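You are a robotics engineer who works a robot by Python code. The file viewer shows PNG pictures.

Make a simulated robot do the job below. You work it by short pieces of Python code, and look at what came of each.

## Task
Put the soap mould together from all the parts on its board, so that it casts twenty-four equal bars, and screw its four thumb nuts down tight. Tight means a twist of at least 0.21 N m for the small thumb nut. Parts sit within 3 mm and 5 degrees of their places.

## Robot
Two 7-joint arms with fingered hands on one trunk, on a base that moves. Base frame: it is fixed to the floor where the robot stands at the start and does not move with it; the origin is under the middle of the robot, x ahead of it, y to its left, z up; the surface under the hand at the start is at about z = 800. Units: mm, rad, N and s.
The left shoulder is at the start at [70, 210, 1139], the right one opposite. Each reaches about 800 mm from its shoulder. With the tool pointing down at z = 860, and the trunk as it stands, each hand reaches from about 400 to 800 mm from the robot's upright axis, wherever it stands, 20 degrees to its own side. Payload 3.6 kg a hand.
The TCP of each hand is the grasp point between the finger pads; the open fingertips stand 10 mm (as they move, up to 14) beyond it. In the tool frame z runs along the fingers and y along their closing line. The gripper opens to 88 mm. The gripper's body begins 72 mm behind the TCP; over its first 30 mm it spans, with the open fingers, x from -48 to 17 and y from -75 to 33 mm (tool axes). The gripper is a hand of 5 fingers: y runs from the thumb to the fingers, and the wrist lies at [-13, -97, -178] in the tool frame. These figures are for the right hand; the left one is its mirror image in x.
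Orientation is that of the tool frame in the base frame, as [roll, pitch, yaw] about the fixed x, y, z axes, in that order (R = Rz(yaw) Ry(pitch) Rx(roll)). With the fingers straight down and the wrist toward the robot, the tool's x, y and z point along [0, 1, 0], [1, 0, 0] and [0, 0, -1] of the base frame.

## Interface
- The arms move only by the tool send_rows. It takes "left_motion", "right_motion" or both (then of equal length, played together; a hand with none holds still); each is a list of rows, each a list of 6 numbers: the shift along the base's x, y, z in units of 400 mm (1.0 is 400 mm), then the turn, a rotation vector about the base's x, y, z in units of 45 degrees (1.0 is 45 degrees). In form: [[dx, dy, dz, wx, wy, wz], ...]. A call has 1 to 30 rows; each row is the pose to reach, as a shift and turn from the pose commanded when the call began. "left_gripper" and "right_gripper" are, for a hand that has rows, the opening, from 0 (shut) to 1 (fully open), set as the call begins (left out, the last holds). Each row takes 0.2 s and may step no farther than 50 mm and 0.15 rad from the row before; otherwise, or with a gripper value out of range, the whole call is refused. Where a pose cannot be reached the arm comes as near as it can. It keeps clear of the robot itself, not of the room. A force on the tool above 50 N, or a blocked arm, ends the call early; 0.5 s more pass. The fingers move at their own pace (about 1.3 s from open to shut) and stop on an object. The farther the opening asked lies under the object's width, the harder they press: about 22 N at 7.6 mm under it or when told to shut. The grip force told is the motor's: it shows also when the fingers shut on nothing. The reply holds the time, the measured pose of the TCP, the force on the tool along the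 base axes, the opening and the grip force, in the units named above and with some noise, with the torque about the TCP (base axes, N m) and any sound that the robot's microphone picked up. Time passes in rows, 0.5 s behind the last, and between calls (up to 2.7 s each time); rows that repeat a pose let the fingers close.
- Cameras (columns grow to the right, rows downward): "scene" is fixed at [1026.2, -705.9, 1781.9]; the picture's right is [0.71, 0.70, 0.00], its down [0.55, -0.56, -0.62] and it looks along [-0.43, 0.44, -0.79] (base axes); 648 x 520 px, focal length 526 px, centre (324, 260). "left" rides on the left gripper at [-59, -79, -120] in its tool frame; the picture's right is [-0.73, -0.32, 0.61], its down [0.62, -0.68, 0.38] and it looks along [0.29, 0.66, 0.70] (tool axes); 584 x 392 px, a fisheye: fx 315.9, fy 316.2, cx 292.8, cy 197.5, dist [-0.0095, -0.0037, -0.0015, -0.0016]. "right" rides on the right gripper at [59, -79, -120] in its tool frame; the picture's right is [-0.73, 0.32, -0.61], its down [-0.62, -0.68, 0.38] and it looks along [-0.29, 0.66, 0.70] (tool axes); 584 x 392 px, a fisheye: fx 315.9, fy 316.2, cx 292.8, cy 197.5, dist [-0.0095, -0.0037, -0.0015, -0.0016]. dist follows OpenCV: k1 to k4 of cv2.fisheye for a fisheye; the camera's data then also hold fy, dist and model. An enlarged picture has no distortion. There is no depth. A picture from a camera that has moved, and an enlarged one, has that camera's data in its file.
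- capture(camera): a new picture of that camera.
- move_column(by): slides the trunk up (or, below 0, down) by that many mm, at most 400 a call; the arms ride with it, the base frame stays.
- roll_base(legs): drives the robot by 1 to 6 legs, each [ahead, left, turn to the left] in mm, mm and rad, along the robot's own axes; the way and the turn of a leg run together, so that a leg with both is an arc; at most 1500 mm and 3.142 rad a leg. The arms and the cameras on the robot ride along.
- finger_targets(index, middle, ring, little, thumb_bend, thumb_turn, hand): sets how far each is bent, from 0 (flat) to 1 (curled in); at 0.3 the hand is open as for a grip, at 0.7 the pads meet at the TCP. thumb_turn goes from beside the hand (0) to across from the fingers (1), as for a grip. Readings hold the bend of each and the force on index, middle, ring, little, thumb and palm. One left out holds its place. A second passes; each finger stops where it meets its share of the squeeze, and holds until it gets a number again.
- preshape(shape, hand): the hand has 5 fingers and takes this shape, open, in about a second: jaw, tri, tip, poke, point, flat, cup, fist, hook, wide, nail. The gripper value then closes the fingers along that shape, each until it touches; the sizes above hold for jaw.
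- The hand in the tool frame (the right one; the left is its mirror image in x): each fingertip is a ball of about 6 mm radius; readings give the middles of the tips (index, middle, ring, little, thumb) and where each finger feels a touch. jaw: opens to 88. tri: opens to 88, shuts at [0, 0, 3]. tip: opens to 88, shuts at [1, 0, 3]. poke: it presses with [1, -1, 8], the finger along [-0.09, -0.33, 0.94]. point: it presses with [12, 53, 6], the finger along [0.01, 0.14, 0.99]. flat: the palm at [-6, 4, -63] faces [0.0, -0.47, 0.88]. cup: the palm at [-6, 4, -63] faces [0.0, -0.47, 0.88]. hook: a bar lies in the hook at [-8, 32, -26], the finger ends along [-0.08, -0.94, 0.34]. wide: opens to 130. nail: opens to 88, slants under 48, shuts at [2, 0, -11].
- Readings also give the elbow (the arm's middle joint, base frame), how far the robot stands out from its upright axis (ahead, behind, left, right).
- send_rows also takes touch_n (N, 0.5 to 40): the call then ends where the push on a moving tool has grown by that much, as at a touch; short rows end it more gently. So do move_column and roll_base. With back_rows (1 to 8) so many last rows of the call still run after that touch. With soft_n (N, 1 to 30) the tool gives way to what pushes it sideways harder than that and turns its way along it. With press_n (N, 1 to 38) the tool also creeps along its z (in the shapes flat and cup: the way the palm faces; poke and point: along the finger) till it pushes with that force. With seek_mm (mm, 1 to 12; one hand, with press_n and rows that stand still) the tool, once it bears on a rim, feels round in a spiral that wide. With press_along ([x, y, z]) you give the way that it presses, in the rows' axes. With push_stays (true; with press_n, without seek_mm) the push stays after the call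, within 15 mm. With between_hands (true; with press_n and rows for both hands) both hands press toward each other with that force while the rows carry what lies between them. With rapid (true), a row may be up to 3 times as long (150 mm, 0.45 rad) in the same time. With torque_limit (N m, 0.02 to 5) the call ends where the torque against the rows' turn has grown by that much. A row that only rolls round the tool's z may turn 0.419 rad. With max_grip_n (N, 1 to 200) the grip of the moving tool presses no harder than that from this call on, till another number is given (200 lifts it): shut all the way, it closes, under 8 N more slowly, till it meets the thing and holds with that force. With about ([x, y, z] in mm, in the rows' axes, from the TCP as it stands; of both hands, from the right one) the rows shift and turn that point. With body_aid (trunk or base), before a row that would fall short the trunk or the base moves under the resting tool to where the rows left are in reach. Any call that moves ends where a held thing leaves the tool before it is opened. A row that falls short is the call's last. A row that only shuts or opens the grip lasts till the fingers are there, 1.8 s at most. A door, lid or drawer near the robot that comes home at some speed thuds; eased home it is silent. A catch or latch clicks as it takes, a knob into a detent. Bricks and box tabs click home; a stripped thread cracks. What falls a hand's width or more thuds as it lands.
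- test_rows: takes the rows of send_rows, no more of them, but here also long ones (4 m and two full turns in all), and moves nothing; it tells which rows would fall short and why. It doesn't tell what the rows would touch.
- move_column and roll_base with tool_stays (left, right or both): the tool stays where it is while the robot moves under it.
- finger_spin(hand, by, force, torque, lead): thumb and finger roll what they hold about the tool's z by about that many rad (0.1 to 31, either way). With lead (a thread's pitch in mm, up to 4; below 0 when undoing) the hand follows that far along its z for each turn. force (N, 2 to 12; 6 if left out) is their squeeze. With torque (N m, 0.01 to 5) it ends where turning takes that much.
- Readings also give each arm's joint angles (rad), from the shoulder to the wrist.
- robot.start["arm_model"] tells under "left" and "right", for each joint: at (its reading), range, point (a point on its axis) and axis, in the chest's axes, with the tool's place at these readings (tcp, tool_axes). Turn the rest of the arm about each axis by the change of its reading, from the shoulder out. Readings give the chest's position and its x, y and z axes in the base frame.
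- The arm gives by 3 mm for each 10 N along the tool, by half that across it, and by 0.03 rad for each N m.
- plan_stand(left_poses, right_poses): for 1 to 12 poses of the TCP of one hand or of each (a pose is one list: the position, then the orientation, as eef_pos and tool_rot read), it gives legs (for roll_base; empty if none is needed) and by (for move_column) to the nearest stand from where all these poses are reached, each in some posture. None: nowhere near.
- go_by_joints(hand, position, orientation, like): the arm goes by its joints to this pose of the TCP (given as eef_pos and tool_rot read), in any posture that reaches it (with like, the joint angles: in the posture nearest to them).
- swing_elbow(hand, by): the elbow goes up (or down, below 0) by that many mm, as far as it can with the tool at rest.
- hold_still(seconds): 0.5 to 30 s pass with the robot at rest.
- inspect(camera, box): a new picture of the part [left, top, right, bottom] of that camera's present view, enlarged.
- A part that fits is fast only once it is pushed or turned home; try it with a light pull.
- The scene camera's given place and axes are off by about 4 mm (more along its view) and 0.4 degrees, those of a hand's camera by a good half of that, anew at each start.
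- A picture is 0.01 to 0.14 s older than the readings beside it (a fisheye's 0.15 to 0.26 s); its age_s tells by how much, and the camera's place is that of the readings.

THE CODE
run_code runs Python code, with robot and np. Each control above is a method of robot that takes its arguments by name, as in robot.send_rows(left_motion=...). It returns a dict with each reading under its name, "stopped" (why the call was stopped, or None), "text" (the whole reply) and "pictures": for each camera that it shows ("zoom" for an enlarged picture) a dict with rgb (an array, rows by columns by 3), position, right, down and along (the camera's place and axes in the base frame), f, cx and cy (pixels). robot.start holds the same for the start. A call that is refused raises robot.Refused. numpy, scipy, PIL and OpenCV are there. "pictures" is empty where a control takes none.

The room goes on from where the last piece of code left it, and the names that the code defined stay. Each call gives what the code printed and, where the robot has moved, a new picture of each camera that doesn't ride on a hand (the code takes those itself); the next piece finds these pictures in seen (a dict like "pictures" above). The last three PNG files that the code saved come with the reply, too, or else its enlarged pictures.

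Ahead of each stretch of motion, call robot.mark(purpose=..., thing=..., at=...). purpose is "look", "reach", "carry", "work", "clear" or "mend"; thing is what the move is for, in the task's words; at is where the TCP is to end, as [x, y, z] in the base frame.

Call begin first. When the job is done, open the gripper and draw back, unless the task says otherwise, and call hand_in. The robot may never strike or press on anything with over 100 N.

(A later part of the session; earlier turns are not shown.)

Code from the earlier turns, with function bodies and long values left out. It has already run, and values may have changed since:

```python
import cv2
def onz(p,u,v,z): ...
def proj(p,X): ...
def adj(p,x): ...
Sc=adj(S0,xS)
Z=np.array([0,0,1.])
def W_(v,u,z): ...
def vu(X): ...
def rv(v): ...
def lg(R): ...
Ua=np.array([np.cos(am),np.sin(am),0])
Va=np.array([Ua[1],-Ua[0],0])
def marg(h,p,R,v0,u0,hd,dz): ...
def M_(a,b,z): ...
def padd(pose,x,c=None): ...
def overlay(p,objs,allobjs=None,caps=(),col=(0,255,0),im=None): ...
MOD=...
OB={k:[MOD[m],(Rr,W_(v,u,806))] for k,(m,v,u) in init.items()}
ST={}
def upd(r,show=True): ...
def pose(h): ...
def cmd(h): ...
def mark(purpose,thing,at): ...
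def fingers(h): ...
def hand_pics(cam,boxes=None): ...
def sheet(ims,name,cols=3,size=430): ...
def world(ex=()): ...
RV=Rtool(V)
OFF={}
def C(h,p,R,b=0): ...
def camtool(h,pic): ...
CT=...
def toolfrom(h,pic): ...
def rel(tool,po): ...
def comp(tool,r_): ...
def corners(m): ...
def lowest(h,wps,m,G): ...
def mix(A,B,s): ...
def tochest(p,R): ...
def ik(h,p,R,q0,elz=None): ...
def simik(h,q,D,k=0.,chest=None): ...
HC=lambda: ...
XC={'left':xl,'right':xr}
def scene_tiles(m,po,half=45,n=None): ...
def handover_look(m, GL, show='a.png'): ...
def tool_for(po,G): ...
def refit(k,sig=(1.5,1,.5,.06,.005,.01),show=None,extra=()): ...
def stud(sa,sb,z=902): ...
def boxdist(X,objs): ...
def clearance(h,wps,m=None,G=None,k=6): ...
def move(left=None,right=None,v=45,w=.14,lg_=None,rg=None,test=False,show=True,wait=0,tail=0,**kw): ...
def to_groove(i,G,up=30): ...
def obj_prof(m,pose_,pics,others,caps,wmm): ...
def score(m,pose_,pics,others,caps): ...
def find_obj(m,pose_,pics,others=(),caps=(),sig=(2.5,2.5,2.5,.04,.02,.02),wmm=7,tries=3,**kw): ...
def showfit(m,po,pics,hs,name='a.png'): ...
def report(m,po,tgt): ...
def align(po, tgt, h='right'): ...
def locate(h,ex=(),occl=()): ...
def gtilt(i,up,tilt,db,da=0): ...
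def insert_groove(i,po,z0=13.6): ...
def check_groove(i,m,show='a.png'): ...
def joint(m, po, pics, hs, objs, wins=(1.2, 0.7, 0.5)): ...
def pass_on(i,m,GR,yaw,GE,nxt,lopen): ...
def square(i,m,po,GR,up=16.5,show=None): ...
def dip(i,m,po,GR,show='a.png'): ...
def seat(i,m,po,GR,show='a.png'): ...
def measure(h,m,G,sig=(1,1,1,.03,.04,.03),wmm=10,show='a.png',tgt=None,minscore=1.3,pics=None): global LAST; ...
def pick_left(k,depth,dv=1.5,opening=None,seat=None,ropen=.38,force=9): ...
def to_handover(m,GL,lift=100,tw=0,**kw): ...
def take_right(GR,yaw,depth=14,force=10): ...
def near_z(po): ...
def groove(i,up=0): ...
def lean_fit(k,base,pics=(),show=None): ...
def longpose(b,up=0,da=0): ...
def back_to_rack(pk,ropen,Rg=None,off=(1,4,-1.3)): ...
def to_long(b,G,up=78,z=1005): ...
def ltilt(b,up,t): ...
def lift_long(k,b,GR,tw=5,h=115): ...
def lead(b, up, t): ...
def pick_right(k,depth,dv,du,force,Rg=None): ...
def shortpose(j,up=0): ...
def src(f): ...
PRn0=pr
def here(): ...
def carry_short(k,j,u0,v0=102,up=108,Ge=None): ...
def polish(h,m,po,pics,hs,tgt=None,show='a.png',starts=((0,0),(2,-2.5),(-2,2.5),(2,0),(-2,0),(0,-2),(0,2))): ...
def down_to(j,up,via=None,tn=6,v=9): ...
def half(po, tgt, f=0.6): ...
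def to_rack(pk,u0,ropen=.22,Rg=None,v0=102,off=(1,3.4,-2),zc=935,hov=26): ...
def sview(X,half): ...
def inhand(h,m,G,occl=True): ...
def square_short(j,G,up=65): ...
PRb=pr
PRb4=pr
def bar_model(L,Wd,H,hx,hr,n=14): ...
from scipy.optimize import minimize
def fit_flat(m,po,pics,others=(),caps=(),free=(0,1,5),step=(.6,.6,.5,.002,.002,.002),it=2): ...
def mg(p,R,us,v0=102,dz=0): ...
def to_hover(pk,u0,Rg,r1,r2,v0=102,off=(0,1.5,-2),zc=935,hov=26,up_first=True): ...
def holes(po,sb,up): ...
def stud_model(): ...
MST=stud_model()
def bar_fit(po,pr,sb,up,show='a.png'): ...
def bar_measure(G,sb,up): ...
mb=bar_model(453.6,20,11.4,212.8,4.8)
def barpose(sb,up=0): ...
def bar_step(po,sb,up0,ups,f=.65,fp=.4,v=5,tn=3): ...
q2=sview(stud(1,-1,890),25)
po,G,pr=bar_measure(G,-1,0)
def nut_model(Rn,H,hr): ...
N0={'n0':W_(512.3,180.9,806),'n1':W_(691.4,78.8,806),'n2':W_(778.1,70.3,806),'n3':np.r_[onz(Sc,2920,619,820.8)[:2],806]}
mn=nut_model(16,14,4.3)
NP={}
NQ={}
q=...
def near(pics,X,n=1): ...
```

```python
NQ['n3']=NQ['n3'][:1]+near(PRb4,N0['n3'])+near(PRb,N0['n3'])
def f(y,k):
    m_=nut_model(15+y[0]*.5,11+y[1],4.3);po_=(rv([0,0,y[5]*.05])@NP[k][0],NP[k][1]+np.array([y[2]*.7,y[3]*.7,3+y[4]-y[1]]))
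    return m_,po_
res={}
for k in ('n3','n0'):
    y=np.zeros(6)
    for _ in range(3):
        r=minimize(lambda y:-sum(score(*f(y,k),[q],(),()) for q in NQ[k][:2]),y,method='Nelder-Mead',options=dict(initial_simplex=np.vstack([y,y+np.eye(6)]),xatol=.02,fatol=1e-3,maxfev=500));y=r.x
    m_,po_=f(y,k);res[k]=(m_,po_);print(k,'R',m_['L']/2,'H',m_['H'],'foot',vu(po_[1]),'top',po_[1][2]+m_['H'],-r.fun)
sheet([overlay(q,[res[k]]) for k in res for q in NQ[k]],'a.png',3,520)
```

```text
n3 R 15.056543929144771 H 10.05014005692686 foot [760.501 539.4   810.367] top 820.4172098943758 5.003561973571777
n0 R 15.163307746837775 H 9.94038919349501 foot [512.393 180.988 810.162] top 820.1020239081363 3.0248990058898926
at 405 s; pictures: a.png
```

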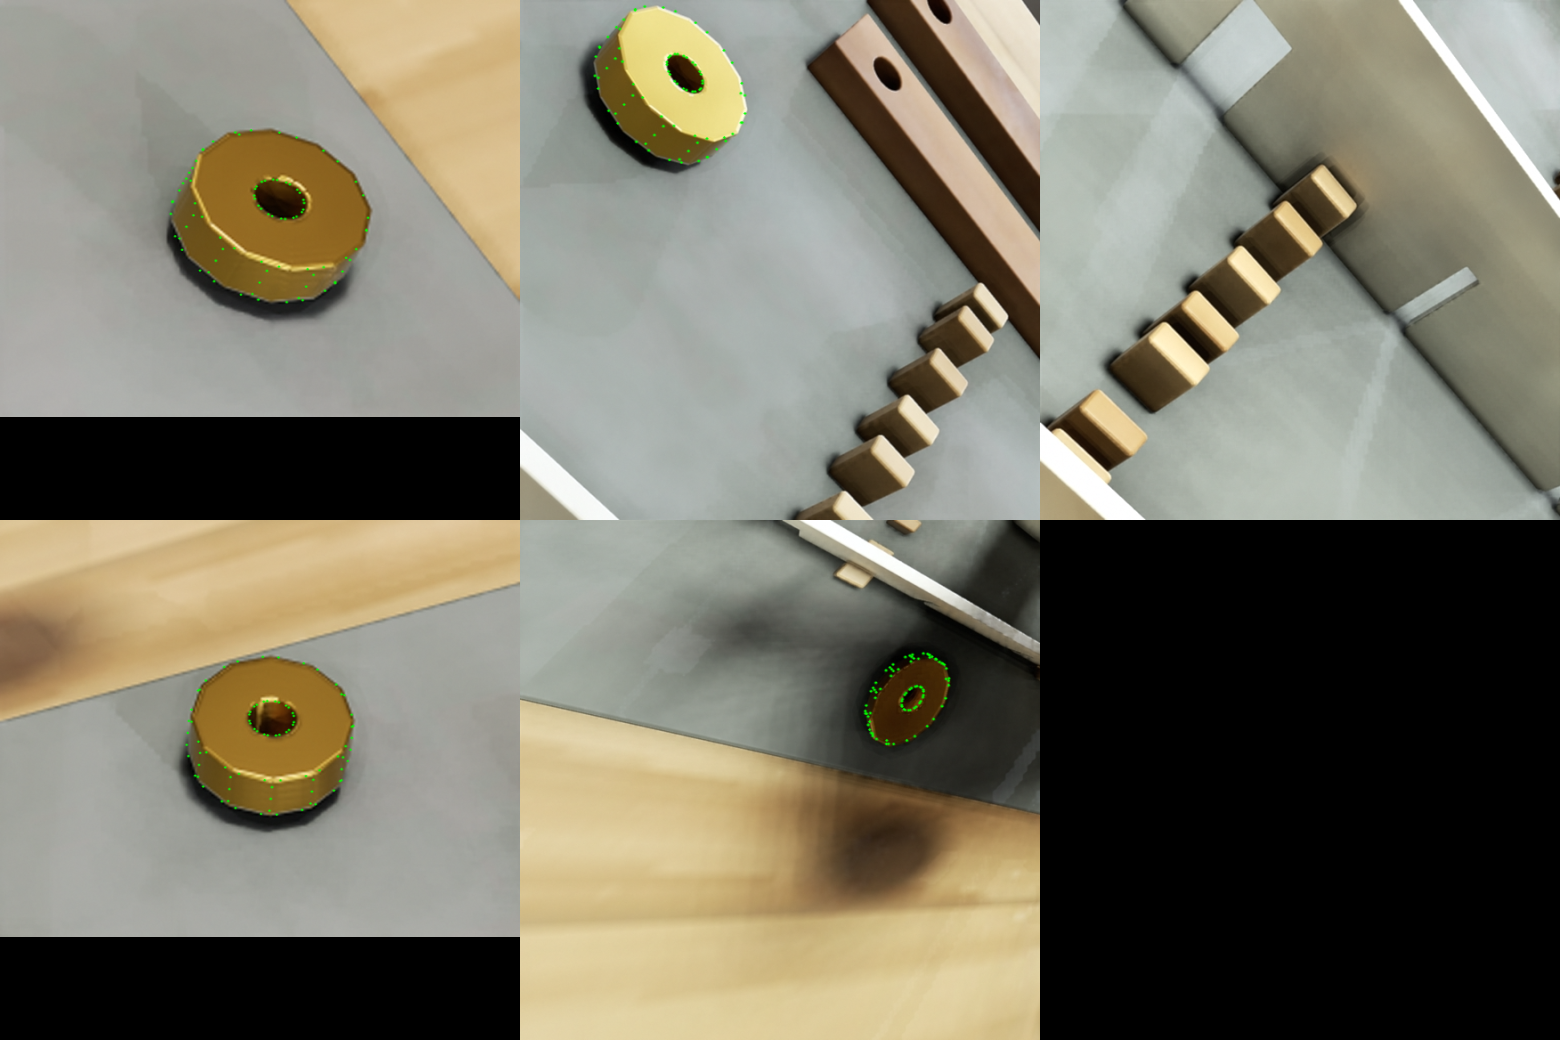

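```python
mn=nut_model(15.05,10,4.3);MOD['nut']=mn
for k in NP:
    NP[k],s=fit_flat(mn,(NP[k][0],np.r_[NP[k][1][:2],810.2]),NQ[k][:1],step=(.6,.6,.5,.02,.02,.04));OB[k]=[mn,NP[k]];print(k,vu(NP[k][1]),'flat normal from V: %.1f'%((np.degrees(lg(NP[k][0]))[2]+26.68+15)%30-15),s)
def Ry(deg): return rv([0,0,np.radians(deg)])@RV
def scan(nm,X,u0,yaws=(-60,-45,-30,-15,0,15,30,45,60)):
    print(nm,u0,[(y,round(float(marg('right',X,Ry(y),102,u0,0,0)[0]),2),int(marg('right',X,Ry(y),102,u0,0,0)[1])) for y in yaws])
scan('n0',NP['n0'][1]+Z*8,177);scan('NL',stud(1,-1,905),177)
for u0 in (300,330): scan('n3',NP['n3'][1]+Z*8,u0);scan('FL',stud(1,1,905),u0)
for u0 in (-60,-100):
    scan('n1',NP['n1'][1]+Z*8,u0);scan('n2',NP['n2'][1]+Z*8,u0);scan('NR',stud(-1,-1,905),u0);scan('FR',stud(-1,1,905),u0);scan('FL',stud(1,1,905),u0);scan('NL',stud(1,-1,905),u0)
```

```text
n0 [512.649 181.155 810.2  ] flat normal from V: -4.0 2.0745797157287598
n1 [691.276  79.145 810.2  ] flat normal from V: 5.1 2.0779035091400146
n2 [778.053  70.67  810.2  ] flat normal from V: 2.0 2.3212602138519287
n3 [760.545 539.865 810.2  ] flat normal from V: 0.2 2.3748135566711426
n0 177 [(-60, 0.34, 340), (-45, 0.36, 317), (-30, 0.36, 295), (-15, 0.48, 275), (0, 0.43, 259), (15, 0.46, 250), (30, 0.44, 249), (45, 0.57, 256), (60, 0.8, 270)]
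NL 177 [(-60, 1.05, 364), (-45, 1.28, 345), (-30, 1.15, 332), (-15, 1.05, 326), (0, 1.05, 329), (15, 1.17, 341), (30, 1.27, 358), (45, 1.04, 381), (60, 0.82, 406)]
n3 300 [(-60, -0.7, 665), (-45, -0.45, 640), (-30, -0.2, 616), (-15, 0.2, 594), (0, 0.52, 577), (15, 0.82, 566), (30, 0.97, 562), (45, 0.98, 565), (60, 0.84, 576)]
FL 300 [(-60, 0.58, 562), (-45, 0.79, 548), (-30, 0.92, 540), (-15, 0.95, 540), (0, 0.87, 548), (15, 0.7, 563), (30, 0.44, 583), (45, -0.11, 607), (60, -0.36, 632)]
n3 330 [(-60, -0.48, 644), (-45, -0.24, 619), (-30, 0.08, 595), (-15, 0.42, 574), (0, 0.69, 557), (15, 0.9, 547), (30, 1.09, 544), (45, 1.06, 549), (60, 0.9, 560)]
FL 330 [(-60, 0.58, 568), (-45, 0.78, 554), (-30, 0.9, 548), (-15, 0.91, 550), (0, 0.81, 559), (15, 0.61, 574), (30, 0.3, 595), (45, -0.24, 619), (60, -0.49, 645)]
n1 -60 [(-60, 0.04, 548), (-45, 0.21, 523), (-30, 0.37, 500), (-15, 0.64, 479), (0, 0.8, 463), (15, 1.07, 453), (30, 1.17, 451), (45, 1.21, 456), (60, 1.24, 469)]
n2 -60 [(-60, -0.1, 605), (-45, 0.18, 581), (-30, 0.47, 558), (-15, 0.71, 539), (0, 0.99, 525), (15, 1.17, 518), (30, 1.2, 518), (45, 1.12, 527), (60, 0.93, 541)]
NR -60 [(-60, 1.26, 384), (-45, 1.19, 375), (-30, 1.17, 375), (-15, 1.22, 383), (0, 1.23, 397), (15, 1.03, 418), (30, 0.81, 442), (45, 0.58, 467), (60, 0.35, 492)]
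FR -60 [(-60, 0.61, 567), (-45, 0.8, 556), (-30, 0.89, 551), (-15, 0.88, 554), (0, 0.76, 565), (15, 0.54, 582), (30, -0.08, 604), (45, -0.33, 628), (60, -0.58, 654)]
FL -60 [(-60, -0.22, 618), (-45, 0.17, 594), (-30, 0.5, 573), (-15, 0.72, 557), (0, 0.87, 548), (15, 0.92, 547), (30, 0.86, 554), (45, 0.7, 567), (60, 0.44, 587)]
NL -60 [(-60, 0.33, 455), (-45, 0.5, 429), (-30, 0.68, 406), (-15, 0.85, 387), (0, 1.13, 374), (15, 1.16, 368), (30, 1.16, 371), (45, 1.27, 382), (60, 1.18, 399)]
n1 -100 [(-60, -0.16, 576), (-45, 0.06, 551), (-30, 0.31, 527), (-15, 0.49, 506), (0, 0.76, 488), (15, 0.94, 477), (30, 1.22, 473), (45, 1.28, 477), (60, 1.2, 488)]
n2 -100 [(-60, -0.35, 630), (-45, -0.1, 605), (-30, 0.27, 582), (-15, 0.55, 562), (0, 0.83, 547), (15, 1.02, 538), (30, 1.13, 537), (45, 1.06, 544), (60, 0.89, 557)]
NR -100 [(-60, 1.27, 370), (-45, 1.19, 359), (-30, 1.11, 356), (-15, 1.15, 362), (0, 1.25, 375), (15, 1.14, 394), (30, 0.92, 417), (45, 0.69, 442), (60, 0.46, 467)]
FR -100 [(-60, 0.63, 558), (-45, 0.82, 545), (-30, 0.94, 538), (-15, 0.95, 540), (0, 0.86, 549), (15, 0.67, 564), (30, 0.4, 585), (45, -0.14, 609), (60, -0.39, 635)]
FL -100 [(-60, -0.41, 636), (-45, -0.16, 612), (-30, 0.34, 590), (-15, 0.61, 573), (0, 0.78, 563), (15, 0.86, 560), (30, 0.82, 565), (45, 0.67, 577), (60, 0.39, 595)]
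NL -100 [(-60, 0.16, 480), (-45, 0.33, 454), (-30, 0.61, 431), (-15, 0.79, 410), (0, 0.96, 395), (15, 1.22, 387), (30, 1.2, 388), (45, 1.26, 396), (60, 1.19, 411)]
at 405 s; pictures: none, as the robot has not moved
```

```python
OB['bar1']=[mb,barpose(-1,0.2)]
pk=NP['n0'][1]+Z*7.5;Rg=Ry(-4)
mark('reach','thumb nut',pk)
p,R=cmd('right');hv=pk-np.array([1,3.4,-2])
w=[(np.r_[p[:2],932],R,25),(np.r_[hv[:2]*.85+p[:2]*.15,925],Rg,45),(hv+Z*32,Rg)];print(clearance('right',w,k=10));assert move(right=w,test=True)
r=move(right=w,rg=.4,wait=2);assert not r['stopped']
r=upd(robot.preshape(shape='tip',hand='right'));print(r['text']);fingers('right')
TR,pr=locate('right')
q=sview(M_(0,-97,890),100);q2=sview(pk+Z*50,45)
sheet([overlay(q,[tuple(OB['bar1'])],world(),'auto'),q2['rgb']],'a.png',2,750)
sheet([overlay(q,world(),world(),'auto') for q in pr[3:]],'b.png',3,430)
```

```text
[6, 6, 7, 10, 15, 26, 32, 32, 33, 52, 75, 110, 100, 78, 59, 48, 38, 28]
13 rows: ['right hand would fall short: row 7, 8, 9, 10, 11, 12, 13 (row 7: joint 4 at its end (1 is at the shoulder); short by 16.0 mm and 0.0 rad; another posture of the arm reaches the last pose; with body_aid the robot looks for a place from which the rows are in reach)']
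Traceback (most recent call last):
  File "code154", line 6, in <module>
    w=[(np.r_[p[:2],932],R,25),(np.r_[hv[:2]*.85+p[:2]*.15,925],Rg,45),(hv+Z*32,Rg)];print(clearance('right',w,k=10));assert move(right=w,test=True)
                                                                                                                             ~~~~^^^^^^^^^^^^^^^^^^^
AssertionError
at 405 s; pictures: scene
```

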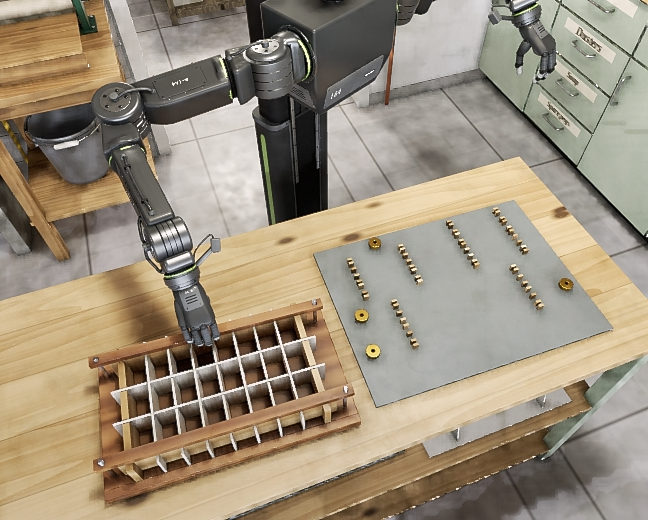

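```python
pk=NP['n1'][1]+Z*7.5;Rg=Ry(5.1)
mark('reach','thumb nut',pk)
p,R=cmd('right');hv=pk-np.array([1,2.5,-2])
w=[(np.r_[p[:2],932],R,25),(np.r_[hv[:2],930],Rg,35),(hv+Z*32,Rg)];print(clearance('right',w,k=10));assert move(right=w,test=True)
r=move(right=w,rg=.4,wait=2);assert not r['stopped']
r=upd(robot.preshape(shape='tip',hand='right'));print(r['text']);fingers('right')
TR,pr=locate('right')
q=sview(M_(0,-97,890),100);q2=sview(pk+Z*50,45)
sheet([overlay(q,[tuple(OB['bar1'])],world(),'auto'),q2['rgb']],'a.png',2,750)
sheet([overlay(q,world(),world(),'auto') for q in pr[3:]],'b.png',3,430)
```

```text
[6, 6, 7, 10, 15, 25, 31, 32, 32, 32, 20, 38, 47, 50, 51, 50, 40, 29]
11 rows: ['every row is in reach']
t 408.8 stop None
 l vu [ 332.621  625.437 1061.7  ] F [0.4, 0.6, -1.2] T [-0.02, -0.02, 0.01] w 33.0 g 0.0
 r vu [690.915  76.364 851.2  ] F [0.2, -0.1, 0.5] T [-0.02, 0.01, 0.04] w 34.0 g 0.1
t 409.7 stop None
 l vu [ 332.666  625.347 1061.7  ] F [0.0, -0.1, -0.4] T [0.04, 0.05, 0.0] w 33.0 g 0.1
 r vu [690.826  76.32  851.2  ] F [0.7, -0.2, -0.4] T [-0.03, 0.0, -0.01] w 80.9 g 0.0
time_s: 409.7
left_eef_pos: [578.1, 409.3, 1061.7]
left_tool_rot: [-3.141, 0.002, 1.572]
left_force: [0.0, -0.1, -0.4]
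left_wrist_torque: [0.04, 0.05, 0.0]
left_width: 33.0
left_finger_force: 0.1
left_shape: jaw
left_bend: [0.56, 0.56, 0.56, 0.56, 0.54, 1.0]
left_finger forces: [0.0, 0.0, 0.0, 0.0, 0.1, 0.1]
left_fingertips: [[-4.6, 21.4, 3.0], [10.0, 20.6, 3.3], [22.7, 22.1, 0.8], [35.0, 22.8, -10.2], [-0.3, -21.9, 1.9]]
left_joint angles: [1.244, 1.513, -0.908, 2.403, 1.306, -1.398, 0.897]
left_elbow: [287.1, 626.4, 1164.4]
right_eef_pos: [651.5, -242.1, 851.2]
right_tool_rot: [3.136, 0.004, 1.193]
right_force: [0.7, -0.2, -0.4]
right_wrist_torque: [-0.03, 0.0, -0.01]
right_width: 80.9
right_finger_force: 0.0
right_shape: tip
right_bend: [0.31, 0.91, 0.92, 0.93, 0.32, 1.0]
right_finger forces: [0.0, 0.0, 0.1, 0.0, 0.1, 0.0]
right_fingertips: [[0.5, 49.1, 2.2], [-8.4, -3.4, -36.0], [-20.3, -6.9, -42.5], [-30.0, -7.7, -47.8], [0.3, -50.5, 0.8]]
right_joint angles: [1.358, 1.321, -1.775, 2.053, 0.634, -1.059, 1.45]
right_elbow: [341.3, -392.3, 1135.4]
trunk travel left (down, up): [-695.0, 245.0]
robot x, y, heading: [172.1, 111.8, 0.001]
stands out: [535.0, 267.0, 582.0, 568.0]
chest position: [173.5, 112.5, 1159.2]
chest axes: [[1.0, 0.0011, -0.0018], [-0.0011, 1.0, 0.0], [0.0018, 0.0, 1.0]]
right [[0.5, 49.1, 2.2], [-8.4, -3.4, -36.0], [-20.3, -6.9, -42.5], [-30.0, -7.7, -47.8], [0.3, -50.5, 0.8]] [0.0, 0.0, 0.1, 0.0, 0.1, 0.0] [0.31, 0.91, 0.92, 0.93, 0.32, 1.0]
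cam n 213 med 0.12 [0.47, 1.01, -1.29] [0.38, 0.1, 0.14]
right true vu [690.035  78.816 849.147] off [-0.256  2.763 -2.553] [-0.027 -0.112  0.192]
at 410 s; pictures: scene, a.png, b.png
```

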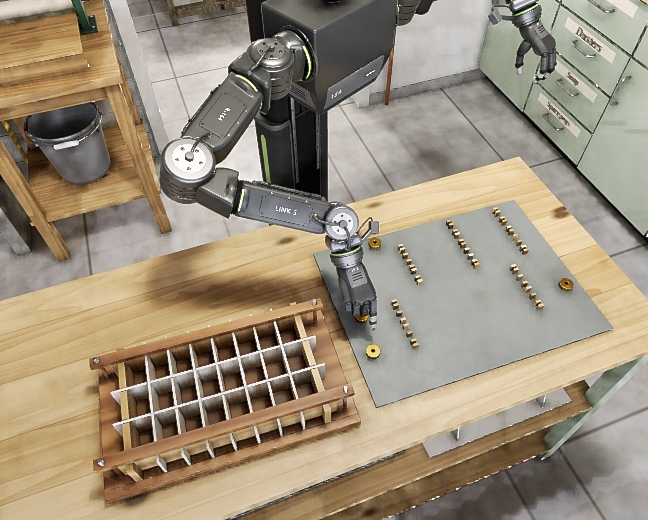

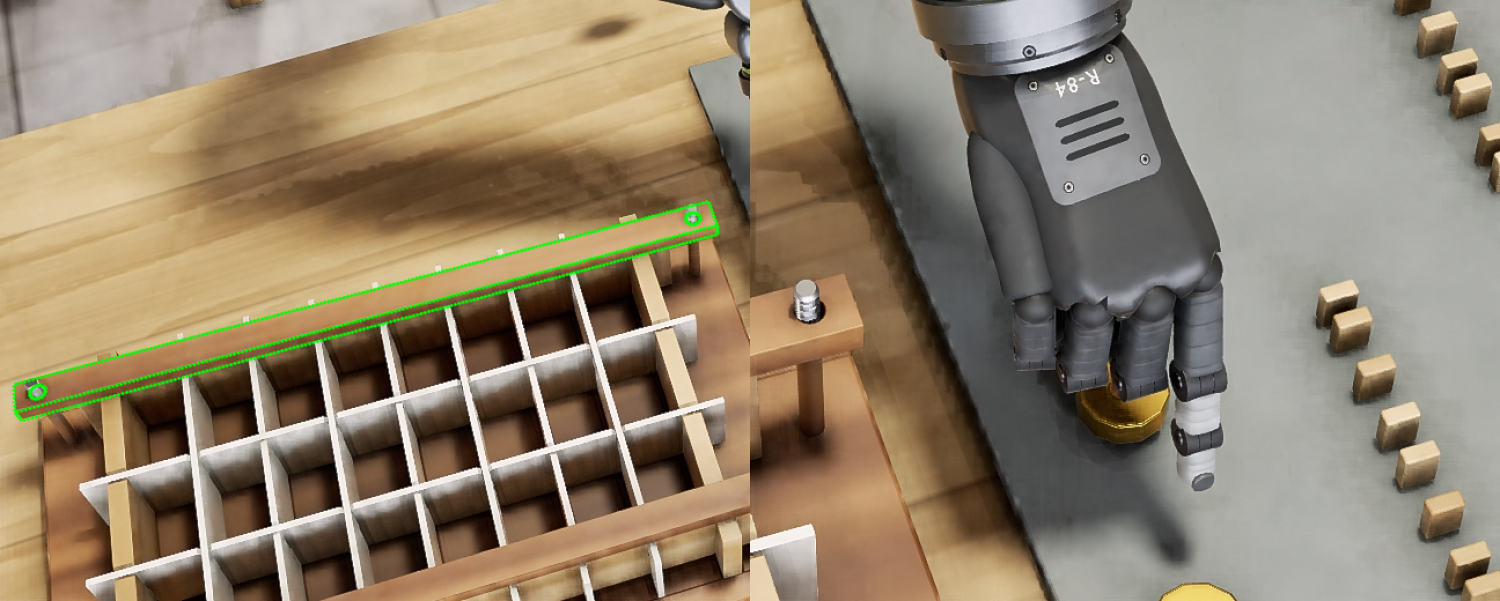

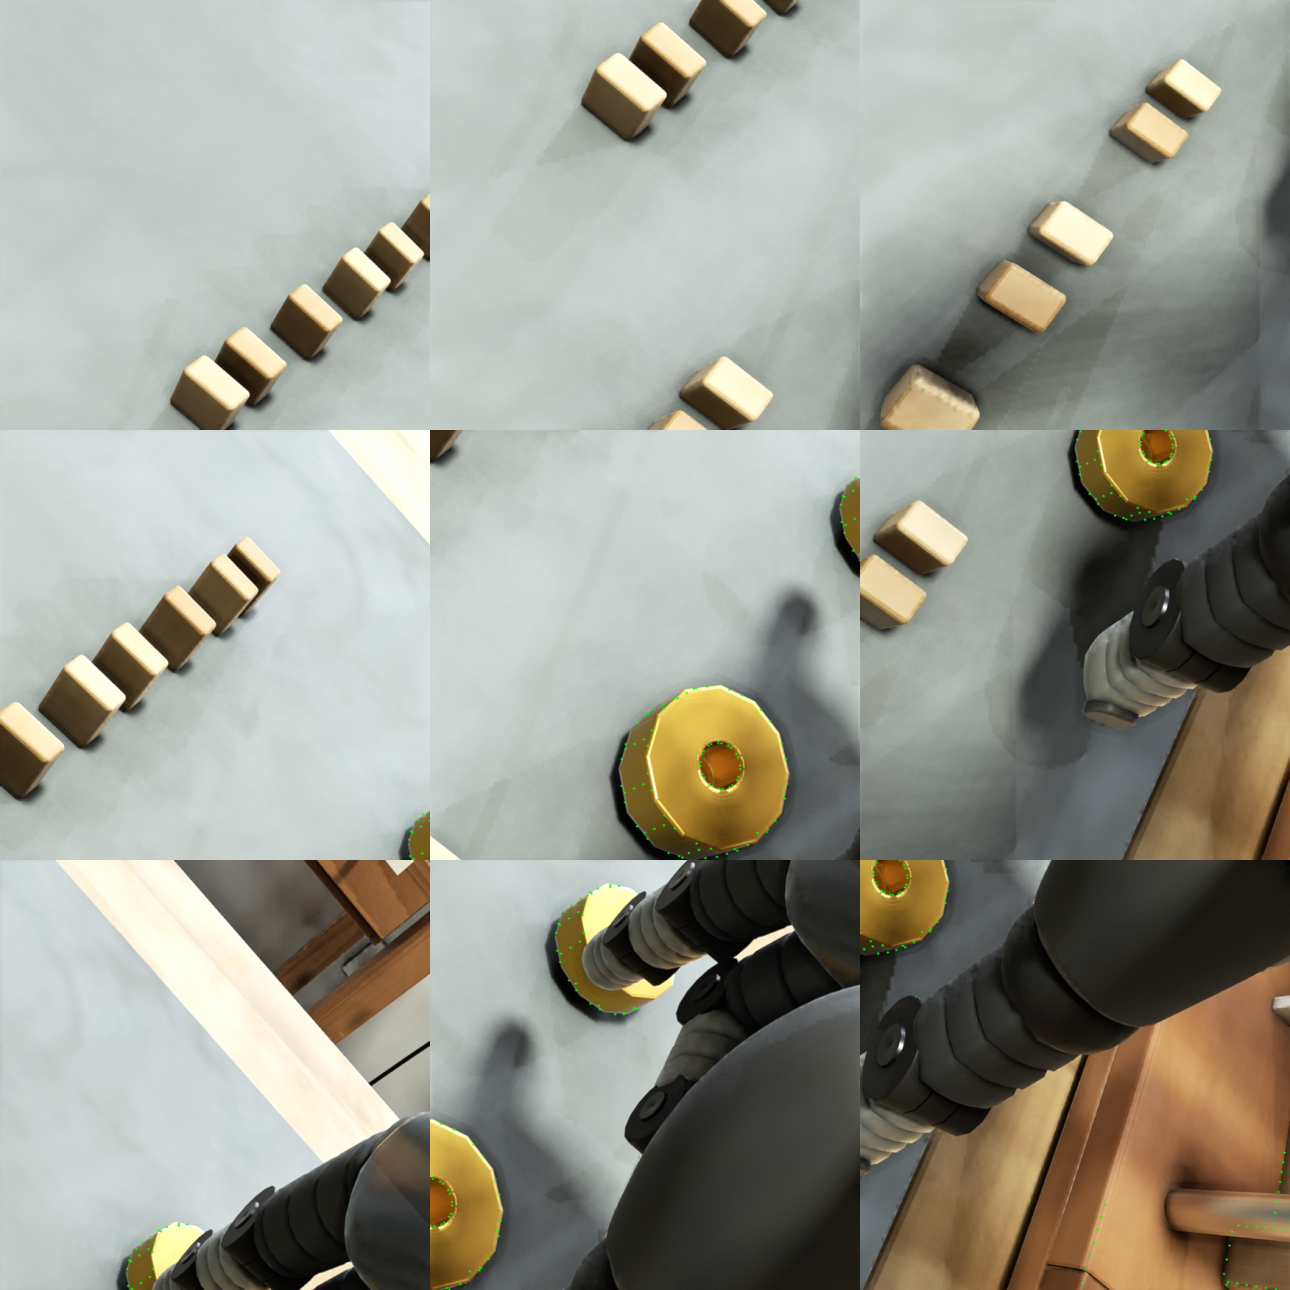

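```python
def zoom_tcp(h='right'):
    q=hand_pics(h,[[233,207,333,307]])[0];return adj(q,XC[h])
def nut_rel(k):
    TR,pr=locate('right');q=zoom_tcp()
    po,s=fit_flat(mn,OB[k][1],[q],(),'auto',free=(0,1,2,5),step=(.6,.6,.6,.02,.02,.03));G=rel(TR,po)
    print('nut moved',po[1]-OB[k][1][1],'head centre in hand',G[1]+G[0]@[0,0,5],'score %.2f'%s);return po,G,q
c=C('right',pk-Rg[:,0]*.5,Rg)
r=move(right=[(c[0]+Z*18,c[1],5),c],v=7,rg=.46,show=False,tail=1);print(r['stopped'],ST['right_force']);fingers('right')
po,G,q=nut_rel('n1')
sheet([overlay(q,[(mn,po)],None,'auto'),sview(pk,22)['rgb']],'a.png',2,640)
```

```text
None [-0.2, -0.5, 0.8]
right [[0.7, 25.9, 2.3], [-8.4, -2.8, -40.0], [-20.4, -5.8, -46.4], [-31.0, -7.3, -51.1], [0.1, -25.8, 2.9]] [0.1, 0.0, 0.1, 0.0, 0.1, 0.1] [0.52, 0.93, 0.95, 0.96, 0.52, 1.0]
cam n 142 med 0.08 [3.19, 4.25, -2.14] [-0.99, 0.39, 0.09]
right true vu [691.741  78.735 818.319] off [ 0.159  2.653 -1.934] [-1.284  0.252 -0.185]
nut moved [-0.134  0.389  0.417] head centre in hand [ 0.819 -0.706  2.682] score 2.33
at 414 s; pictures: scene, a.png
```

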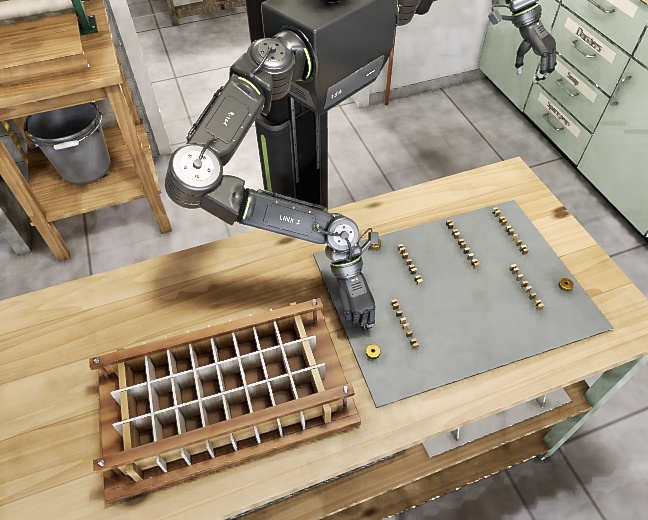

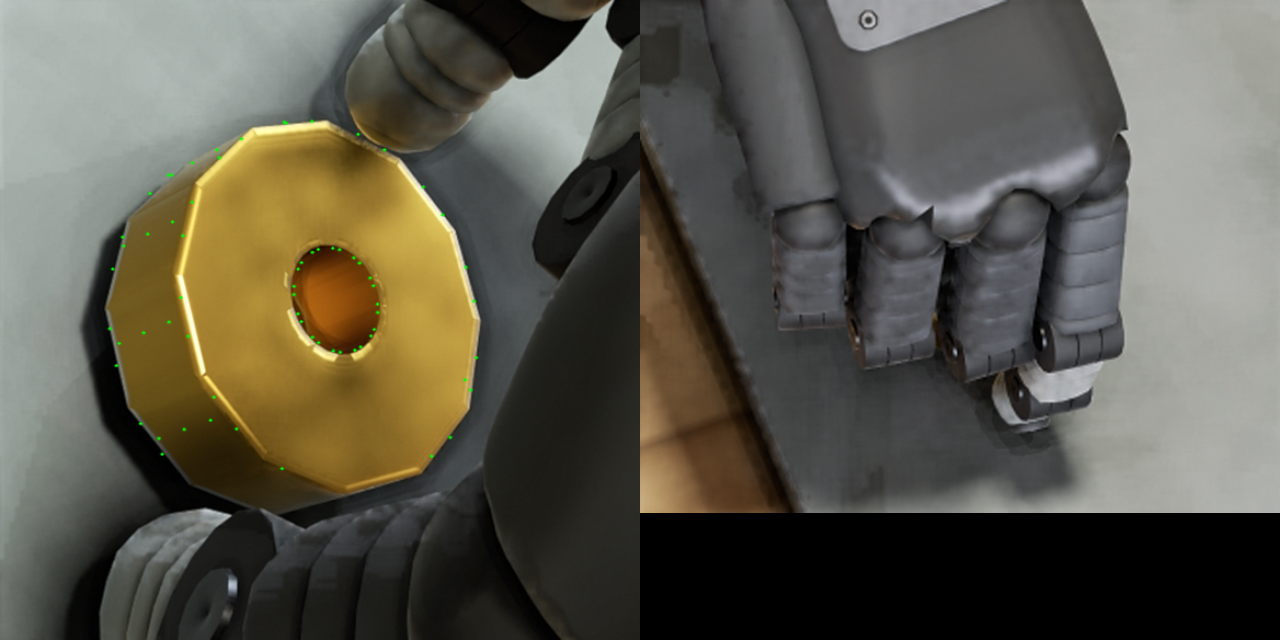

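```python
def nut_inhand(G,q=None,free=(0,1,2,3,4,5)):
    q=q or zoom_tcp();T_=toolfrom('right',q);best=None
    po,s=fit_flat(mn,comp(T_,G),[q],(),'auto',free=(0,1,2,5),step=(.6,.6,.5,.02,.02,.04))
    c=po[1]+po[0]@[0,0,5]
    def mk(y): return padd(po,y*np.array([.3,.3,.3,.02,.02,.02]),c)
    y=np.zeros(6)
    for _ in range(3):
        r=minimize(lambda y:-score(mn,mk(y),[q],(),'auto'),y,method='Nelder-Mead',options=dict(initial_simplex=np.vstack([y,y+np.eye(6)]),xatol=.03,fatol=5e-4,maxfev=400));y=r.x
    po=mk(y);G=rel(T_,po);ax=G[0][:,2]
    print('nut score %.2f'%-r.fun,'head centre in hand',G[1]+G[0]@[0,0,5],'tilt deg (x,y)',np.degrees(ax[:2]),'spin %.1f'%((np.degrees(np.arctan2(G[0][1,0],G[0][0,0]))+15)%30-15));return po,G,q
def nut_report(po,sa,sb):
    foot=po[1]-po[0][:,2]*4;d=foot-stud(sa,sb);print('collar foot from stud top (a,b,z)',np.array([Ua,Va,Z])@d,'tilt (a,b)',np.degrees([po[0][:,2]@Ua,po[0][:,2]@Va]));return d
def nut_goal(po,sa,sb,up):
    ax=po[0][:,2];w_=np.cross(ax,Z);return rv(w_)@po[0],stud(sa,sb)+Z*(4+up)
def nut_look(G,sa,sb,ex=()):
    TR,pr=locate('right',occl=[(mn,comp((pose('right')[0]+OFF['right'][0],pose('right')[1]),G))]);po,G,q=nut_inhand(G);nut_report(po,sa,sb)
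    st=[(MST,(np.eye(3),stud(sa,sb)))];wq=adj(hand_pics('right',[[190,150,370,330]])[0],XC['right'])
    sheet([overlay(q,st,None,(),(255,0,0),im=overlay(q,[(mn,po)],None,'auto')),overlay(wq,world(),world()+[(mn,po)],'auto'),overlay(sview(stud(sa,sb,905),20),[(mn,po)],None,'auto')],'a.png',3,520)
    return po,G
r=upd(robot.send_rows(right_motion=[[0]*6]*3,right_gripper=0,max_grip_n=8));fingers('right')
po,G,q=nut_inhand(G);assert ST['right_finger forces'][4]>5
OB.pop('n1');OFF['right']=(np.array([.3,1.5,-2.2]),np.eye(3))
p,R=cmd('right');tg=stud(1,-1)+Z*(4+11)-R@G[1]-OFF['right'][0]
mark('carry','thumb nut onto its stud',tg+OFF['right'][0]-Z*12)
w=[(p+Z*12,R,5),(np.r_[p[:2],tg[2]+8],R,25),(tg+Z*8,R,8),(tg,R)];assert move(right=w,test=True)
r=move(right=w,v=22,tail=1);fingers('right')
po,G=nut_look(G,1,-1)
```

```text
t 415.9 stop None
 l vu [ 332.756  625.392 1061.7  ] F [0.2, -0.9, 0.2] T [-0.02, 0.02, -0.01] w 33.0 g 0.0
 r vu [691.72   76.321 820.5  ] F [-0.2, -0.8, 0.4] T [0.0, -0.01, 0.0] w 26.3 g 3.4
right [[0.6, 18.2, 3.0], [-8.0, -3.7, -47.3], [-19.1, -6.1, -51.9], [-29.7, -7.5, -57.2], [-0.4, -18.3, 2.3]] [3.4, 0.1, 0.0, 0.0, 3.5, 0.1] [0.58, 0.99, 0.99, 1.0, 0.58, 1.0]
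nut score 2.13 head centre in hand [ 1.768 -0.274  0.723] tilt deg (x,y) [-0.046  1.209] spin -1.4
Traceback (most recent call last):
  File "code157", line 22, in <module>
    po,G,q=nut_inhand(G);assert ST['right_finger forces'][4]>5
                                ^^^^^^^^^^^^^^^^^^^^^^^^^^^^^^
AssertionError
at 416 s; pictures: scene, 2403_zoom.png
```

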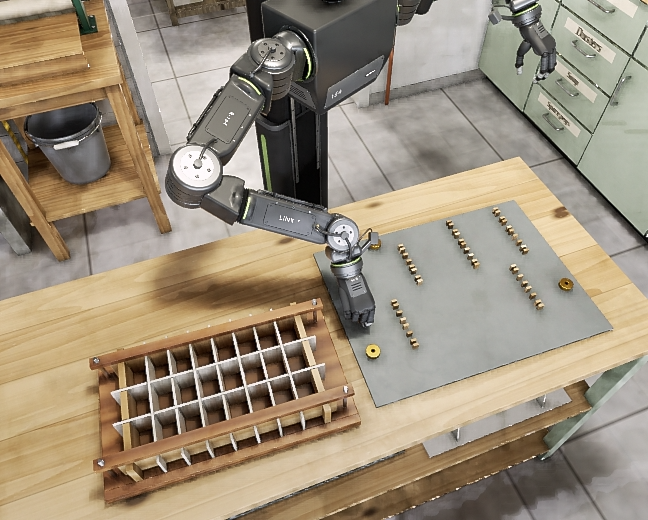

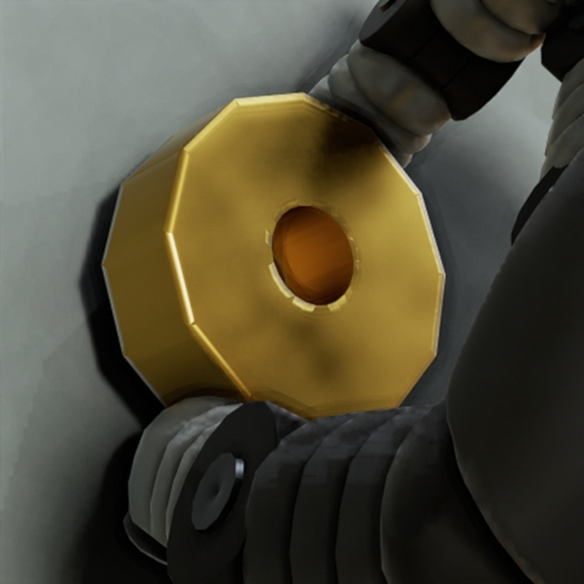

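```python
q=zoom_tcp();T_=toolfrom('right',q)
im=overlay(q,[(mn,comp(T_,G))],None,())
for t_ in (ST['right_fingertips'][0],ST['right_fingertips'][4]):
    X=T_[0]+T_[1]@np.array(t_);c=proj(q,X[None])[0];d=(X-q['position']);rr=6*q['f']/np.linalg.norm(d);cv2.circle(im,(int(c[0]),int(c[1])),int(rr),(255,0,0),1)
c0=comp(T_,G);cen=c0[1]+c0[0]@[0,0,5];dr=(cen-q['position']);dr/=np.linalg.norm(dr);print('ray in tool',T_[1].T@dr)
for Rn in (14.9,15.05,15.2,15.4):
    m_=nut_model(Rn,10,4.3);print(Rn,[(s_,round(float(score(m_,(c0[0],c0[1]+dr*s_),[q],(),'auto')),2)) for s_ in (-2,-1,0,1,2,3,4,5)])
sheet([im],'a.png',1,900)
print(CT['right'])
```

```text
ray in tool [-0.371  0.508  0.778]
14.9 [(-2, 2.28), (-1, 2.33), (0, 2.33), (1, 2.19), (2, 2.06), (3, 1.88), (4, 1.73), (5, 1.61)]
15.05 [(-2, 2.14), (-1, 2.25), (0, 2.34), (1, 2.27), (2, 2.18), (3, 2.06), (4, 1.89), (5, 1.75)]
15.2 [(-2, 1.94), (-1, 2.08), (0, 2.21), (1, 2.23), (2, 2.23), (3, 2.17), (4, 2.06), (5, 1.93)]
15.4 [(-2, 1.64), (-1, 1.78), (0, 1.9), (1, 2.01), (2, 2.09), (3, 2.14), (4, 2.14), (5, 2.08)]
(array([  59.3,  -79.1, -120. ]), array([[-0.725, -0.624, -0.291],
       [ 0.323, -0.682,  0.657],
       [-0.608,  0.382,  0.696]]))
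at 416 s; pictures: a.png
```

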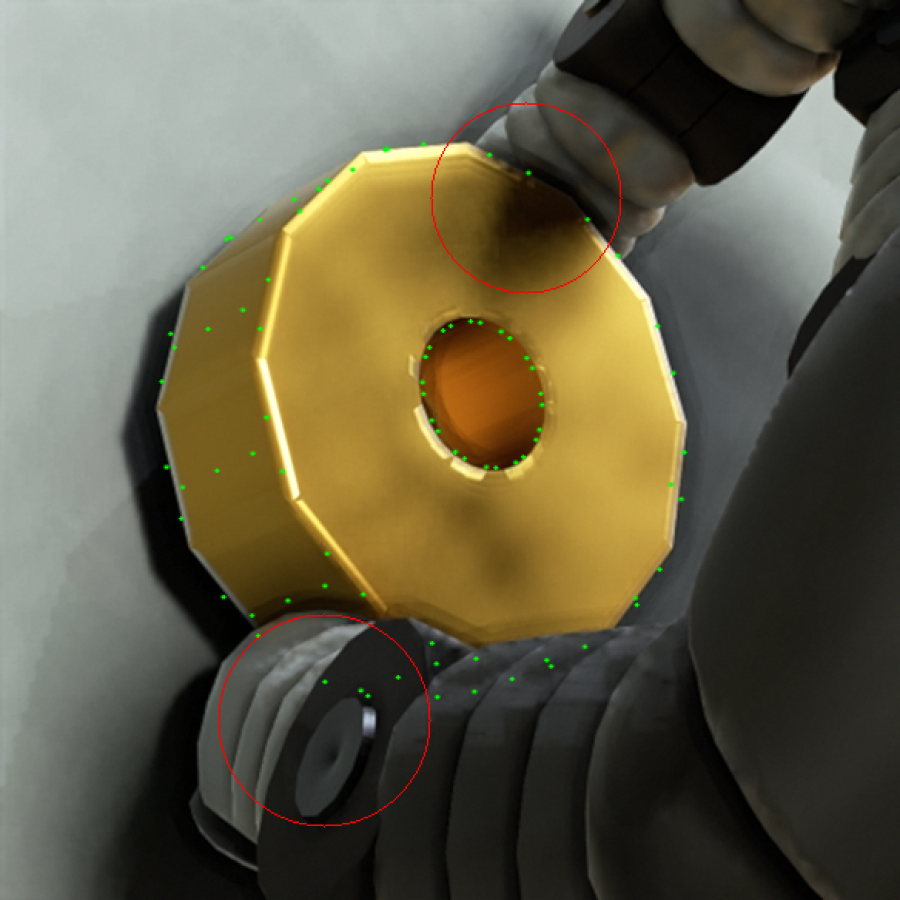

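```python
RAY=np.array([-0.371,0.508,0.778])
def nut_inhand(G,q=None,ds=1.5,yc=None):
    # single view: fix the depth along the camera's ray by the head's height in the fingers (kept from G)
    q=q or zoom_tcp();T_=toolfrom('right',q);po=comp(T_,G);c=po[1]+po[0]@[0,0,5]
    dr=c-q['position'];dr/=np.linalg.norm(dr);e1=np.cross(dr,Z);e1/=np.linalg.norm(e1);e2=np.cross(dr,e1)
    def mk(y): return padd(po,np.r_[(e1*y[0]+e2*y[1])*.5,y[2]*.025,y[3]*.025,y[4]*.05],c)
    best=None
    for sp in (0,3.5,-3.5):
        y=np.array([0,0,0,0,sp*1.])
        for _ in range(2):
            r=minimize(lambda y:-score(mn,mk(y),[q],(),'auto'),y,method='Nelder-Mead',options=dict(initial_simplex=np.vstack([y,y+np.eye(5)]),xatol=.03,fatol=5e-4,maxfev=300));y=r.x
        if best is None or r.fun<best[0]: best=(r.fun,y)
    po=mk(best[1]);G=rel(T_,po);ax=G[0][:,2]
    print('nut score %.2f'%-best[0],'head centre in hand',G[1]+G[0]@[0,0,5],'tilt deg (x,y)',np.degrees(ax[:2]),'spin %.1f'%((np.degrees(np.arctan2(G[0][1,0],G[0][0,0]))+15)%30-15));return po,G,q
G=(G[0],G[1]+RAY*1.5)
OB.pop('n1');OFF['right']=(np.array([.3,1.5,-2.2]),np.eye(3))
p,R=cmd('right');tg=stud(1,-1)+Z*(4+11)-R@G[1]-OFF['right'][0]
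mark('carry','thumb nut onto its stud',tg+OFF['right'][0]-Z*12)
w=[(p+Z*12,R,5),(np.r_[p[:2],tg[2]+8],R,25),(tg+Z*8,R,8),(tg,R)];assert move(right=w,test=True)
r=move(right=w,v=22,tail=1,wait=1,max_grip_n=14);fingers('right')
po,G=nut_look(G,1,-1)
```

```text
7 rows: ['every row is in reach']
t 419.1 stop None
 l vu [ 332.89   625.124 1061.7  ] F [0.3, -0.7, 0.5] T [0.01, 0.02, -0.01] w 33.0 g 0.0
 r vu [674.855 -24.16  925.1  ] F [-0.7, -0.7, -1.3] T [0.0, 0.02, 0.02] w 22.0 g 6.3
right [[1.6, 16.4, 2.5], [-7.4, -1.8, -50.0], [-21.0, -3.8, -55.1], [-31.8, -5.5, -58.8], [-0.4, -18.9, 3.2]] [5.6, 0.1, 0.1, 0.1, 5.6, 0.0] [0.59, 1.0, 1.0, 1.0, 0.6, 1.0]
cam n 984 med 0.09 [-1.07, 1.17, -3.49] [-0.14, -0.13, 0.2]
right true vu [674.376 -21.754 922.806] off [ 0.051  1.065 -3.284] [-0.506 -0.317 -0.1  ]
nut score 2.29 head centre in hand [2.104 0.303 2.436] tilt deg (x,y) [ 1.494 -0.212] spin -5.6
collar foot from stud top (a,b,z) [ 0.082 -0.034  9.364] tilt (a,b) [ 1.79  -0.772]
at 419 s; pictures: scene, a.png
```

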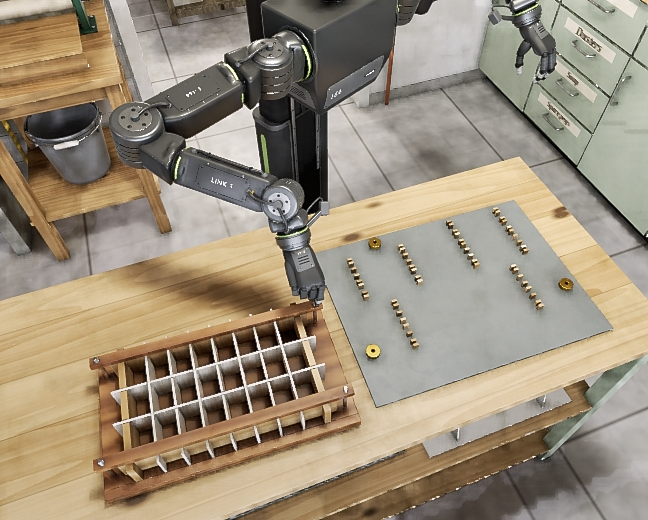

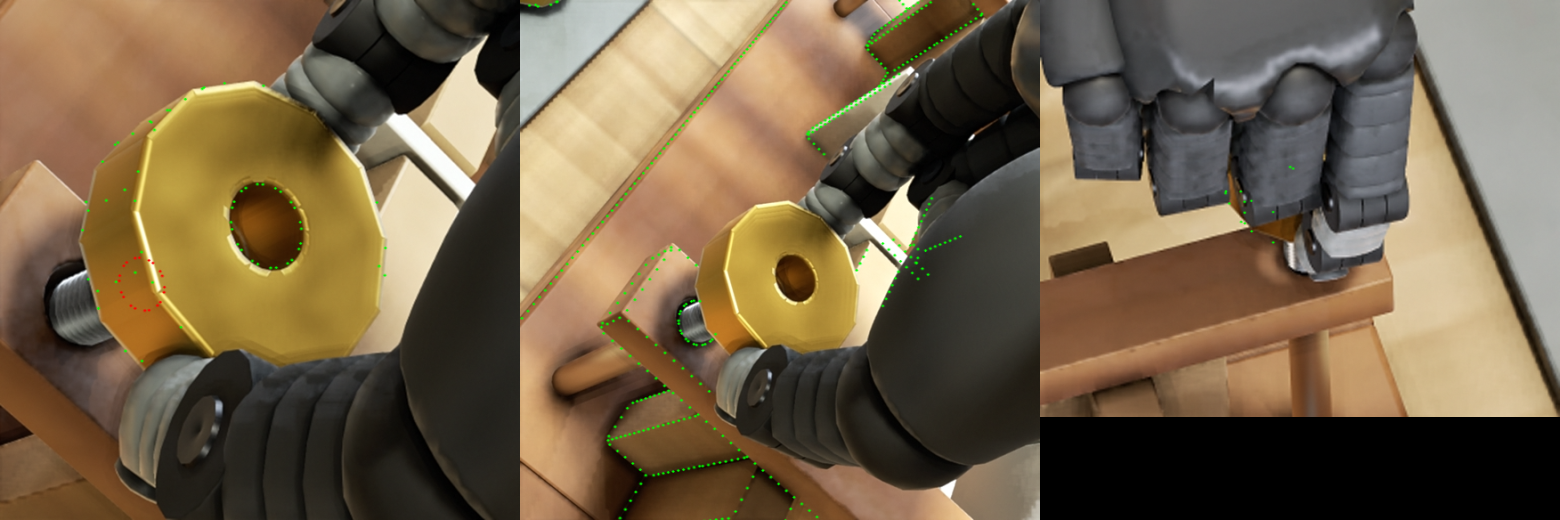

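```python
qs=sview(po[1],9);qh=zoom_tcp();cen=po[1]+po[0]@[0,0,5];dr=cen-qh['position'];dr/=np.linalg.norm(dr)
ims=[]
for s_ in (-2,0,2):
    im=qs['rgb'].copy();p2=(po[0],po[1]+dr*s_);X=np.vstack([np.linspace(e[0],e[1],8) for e in mn['E'] if abs(e[0][2]-e[1][2])<1 and np.hypot(*e[0][:2])>10]);
    for c in proj(qs,X@p2[0].T+p2[1]): cv2.circle(im,(int(round(c[0])),int(round(c[1]))),1,(0,255,0),-1)
    ims.append(im)
sheet(ims,'a.png',3,520)
qt=adj(hand_pics('right',[[232,253,262,283]])[0],XC['right'])
im=qt['rgb'].copy();d=qt['position']-stud(1,-1);d[2]=0;d/=np.linalg.norm(d)
for z in range(890,903,1):
    c=proj(qt,(stud(1,-1,z)+d*4)[None])[0];cv2.circle(im,(int(c[0]),int(c[1])),2,(255,0,0),-1)
sheet([im],'b.png',1,800)
```

```text
at 419 s; pictures: a.png, b.png
```

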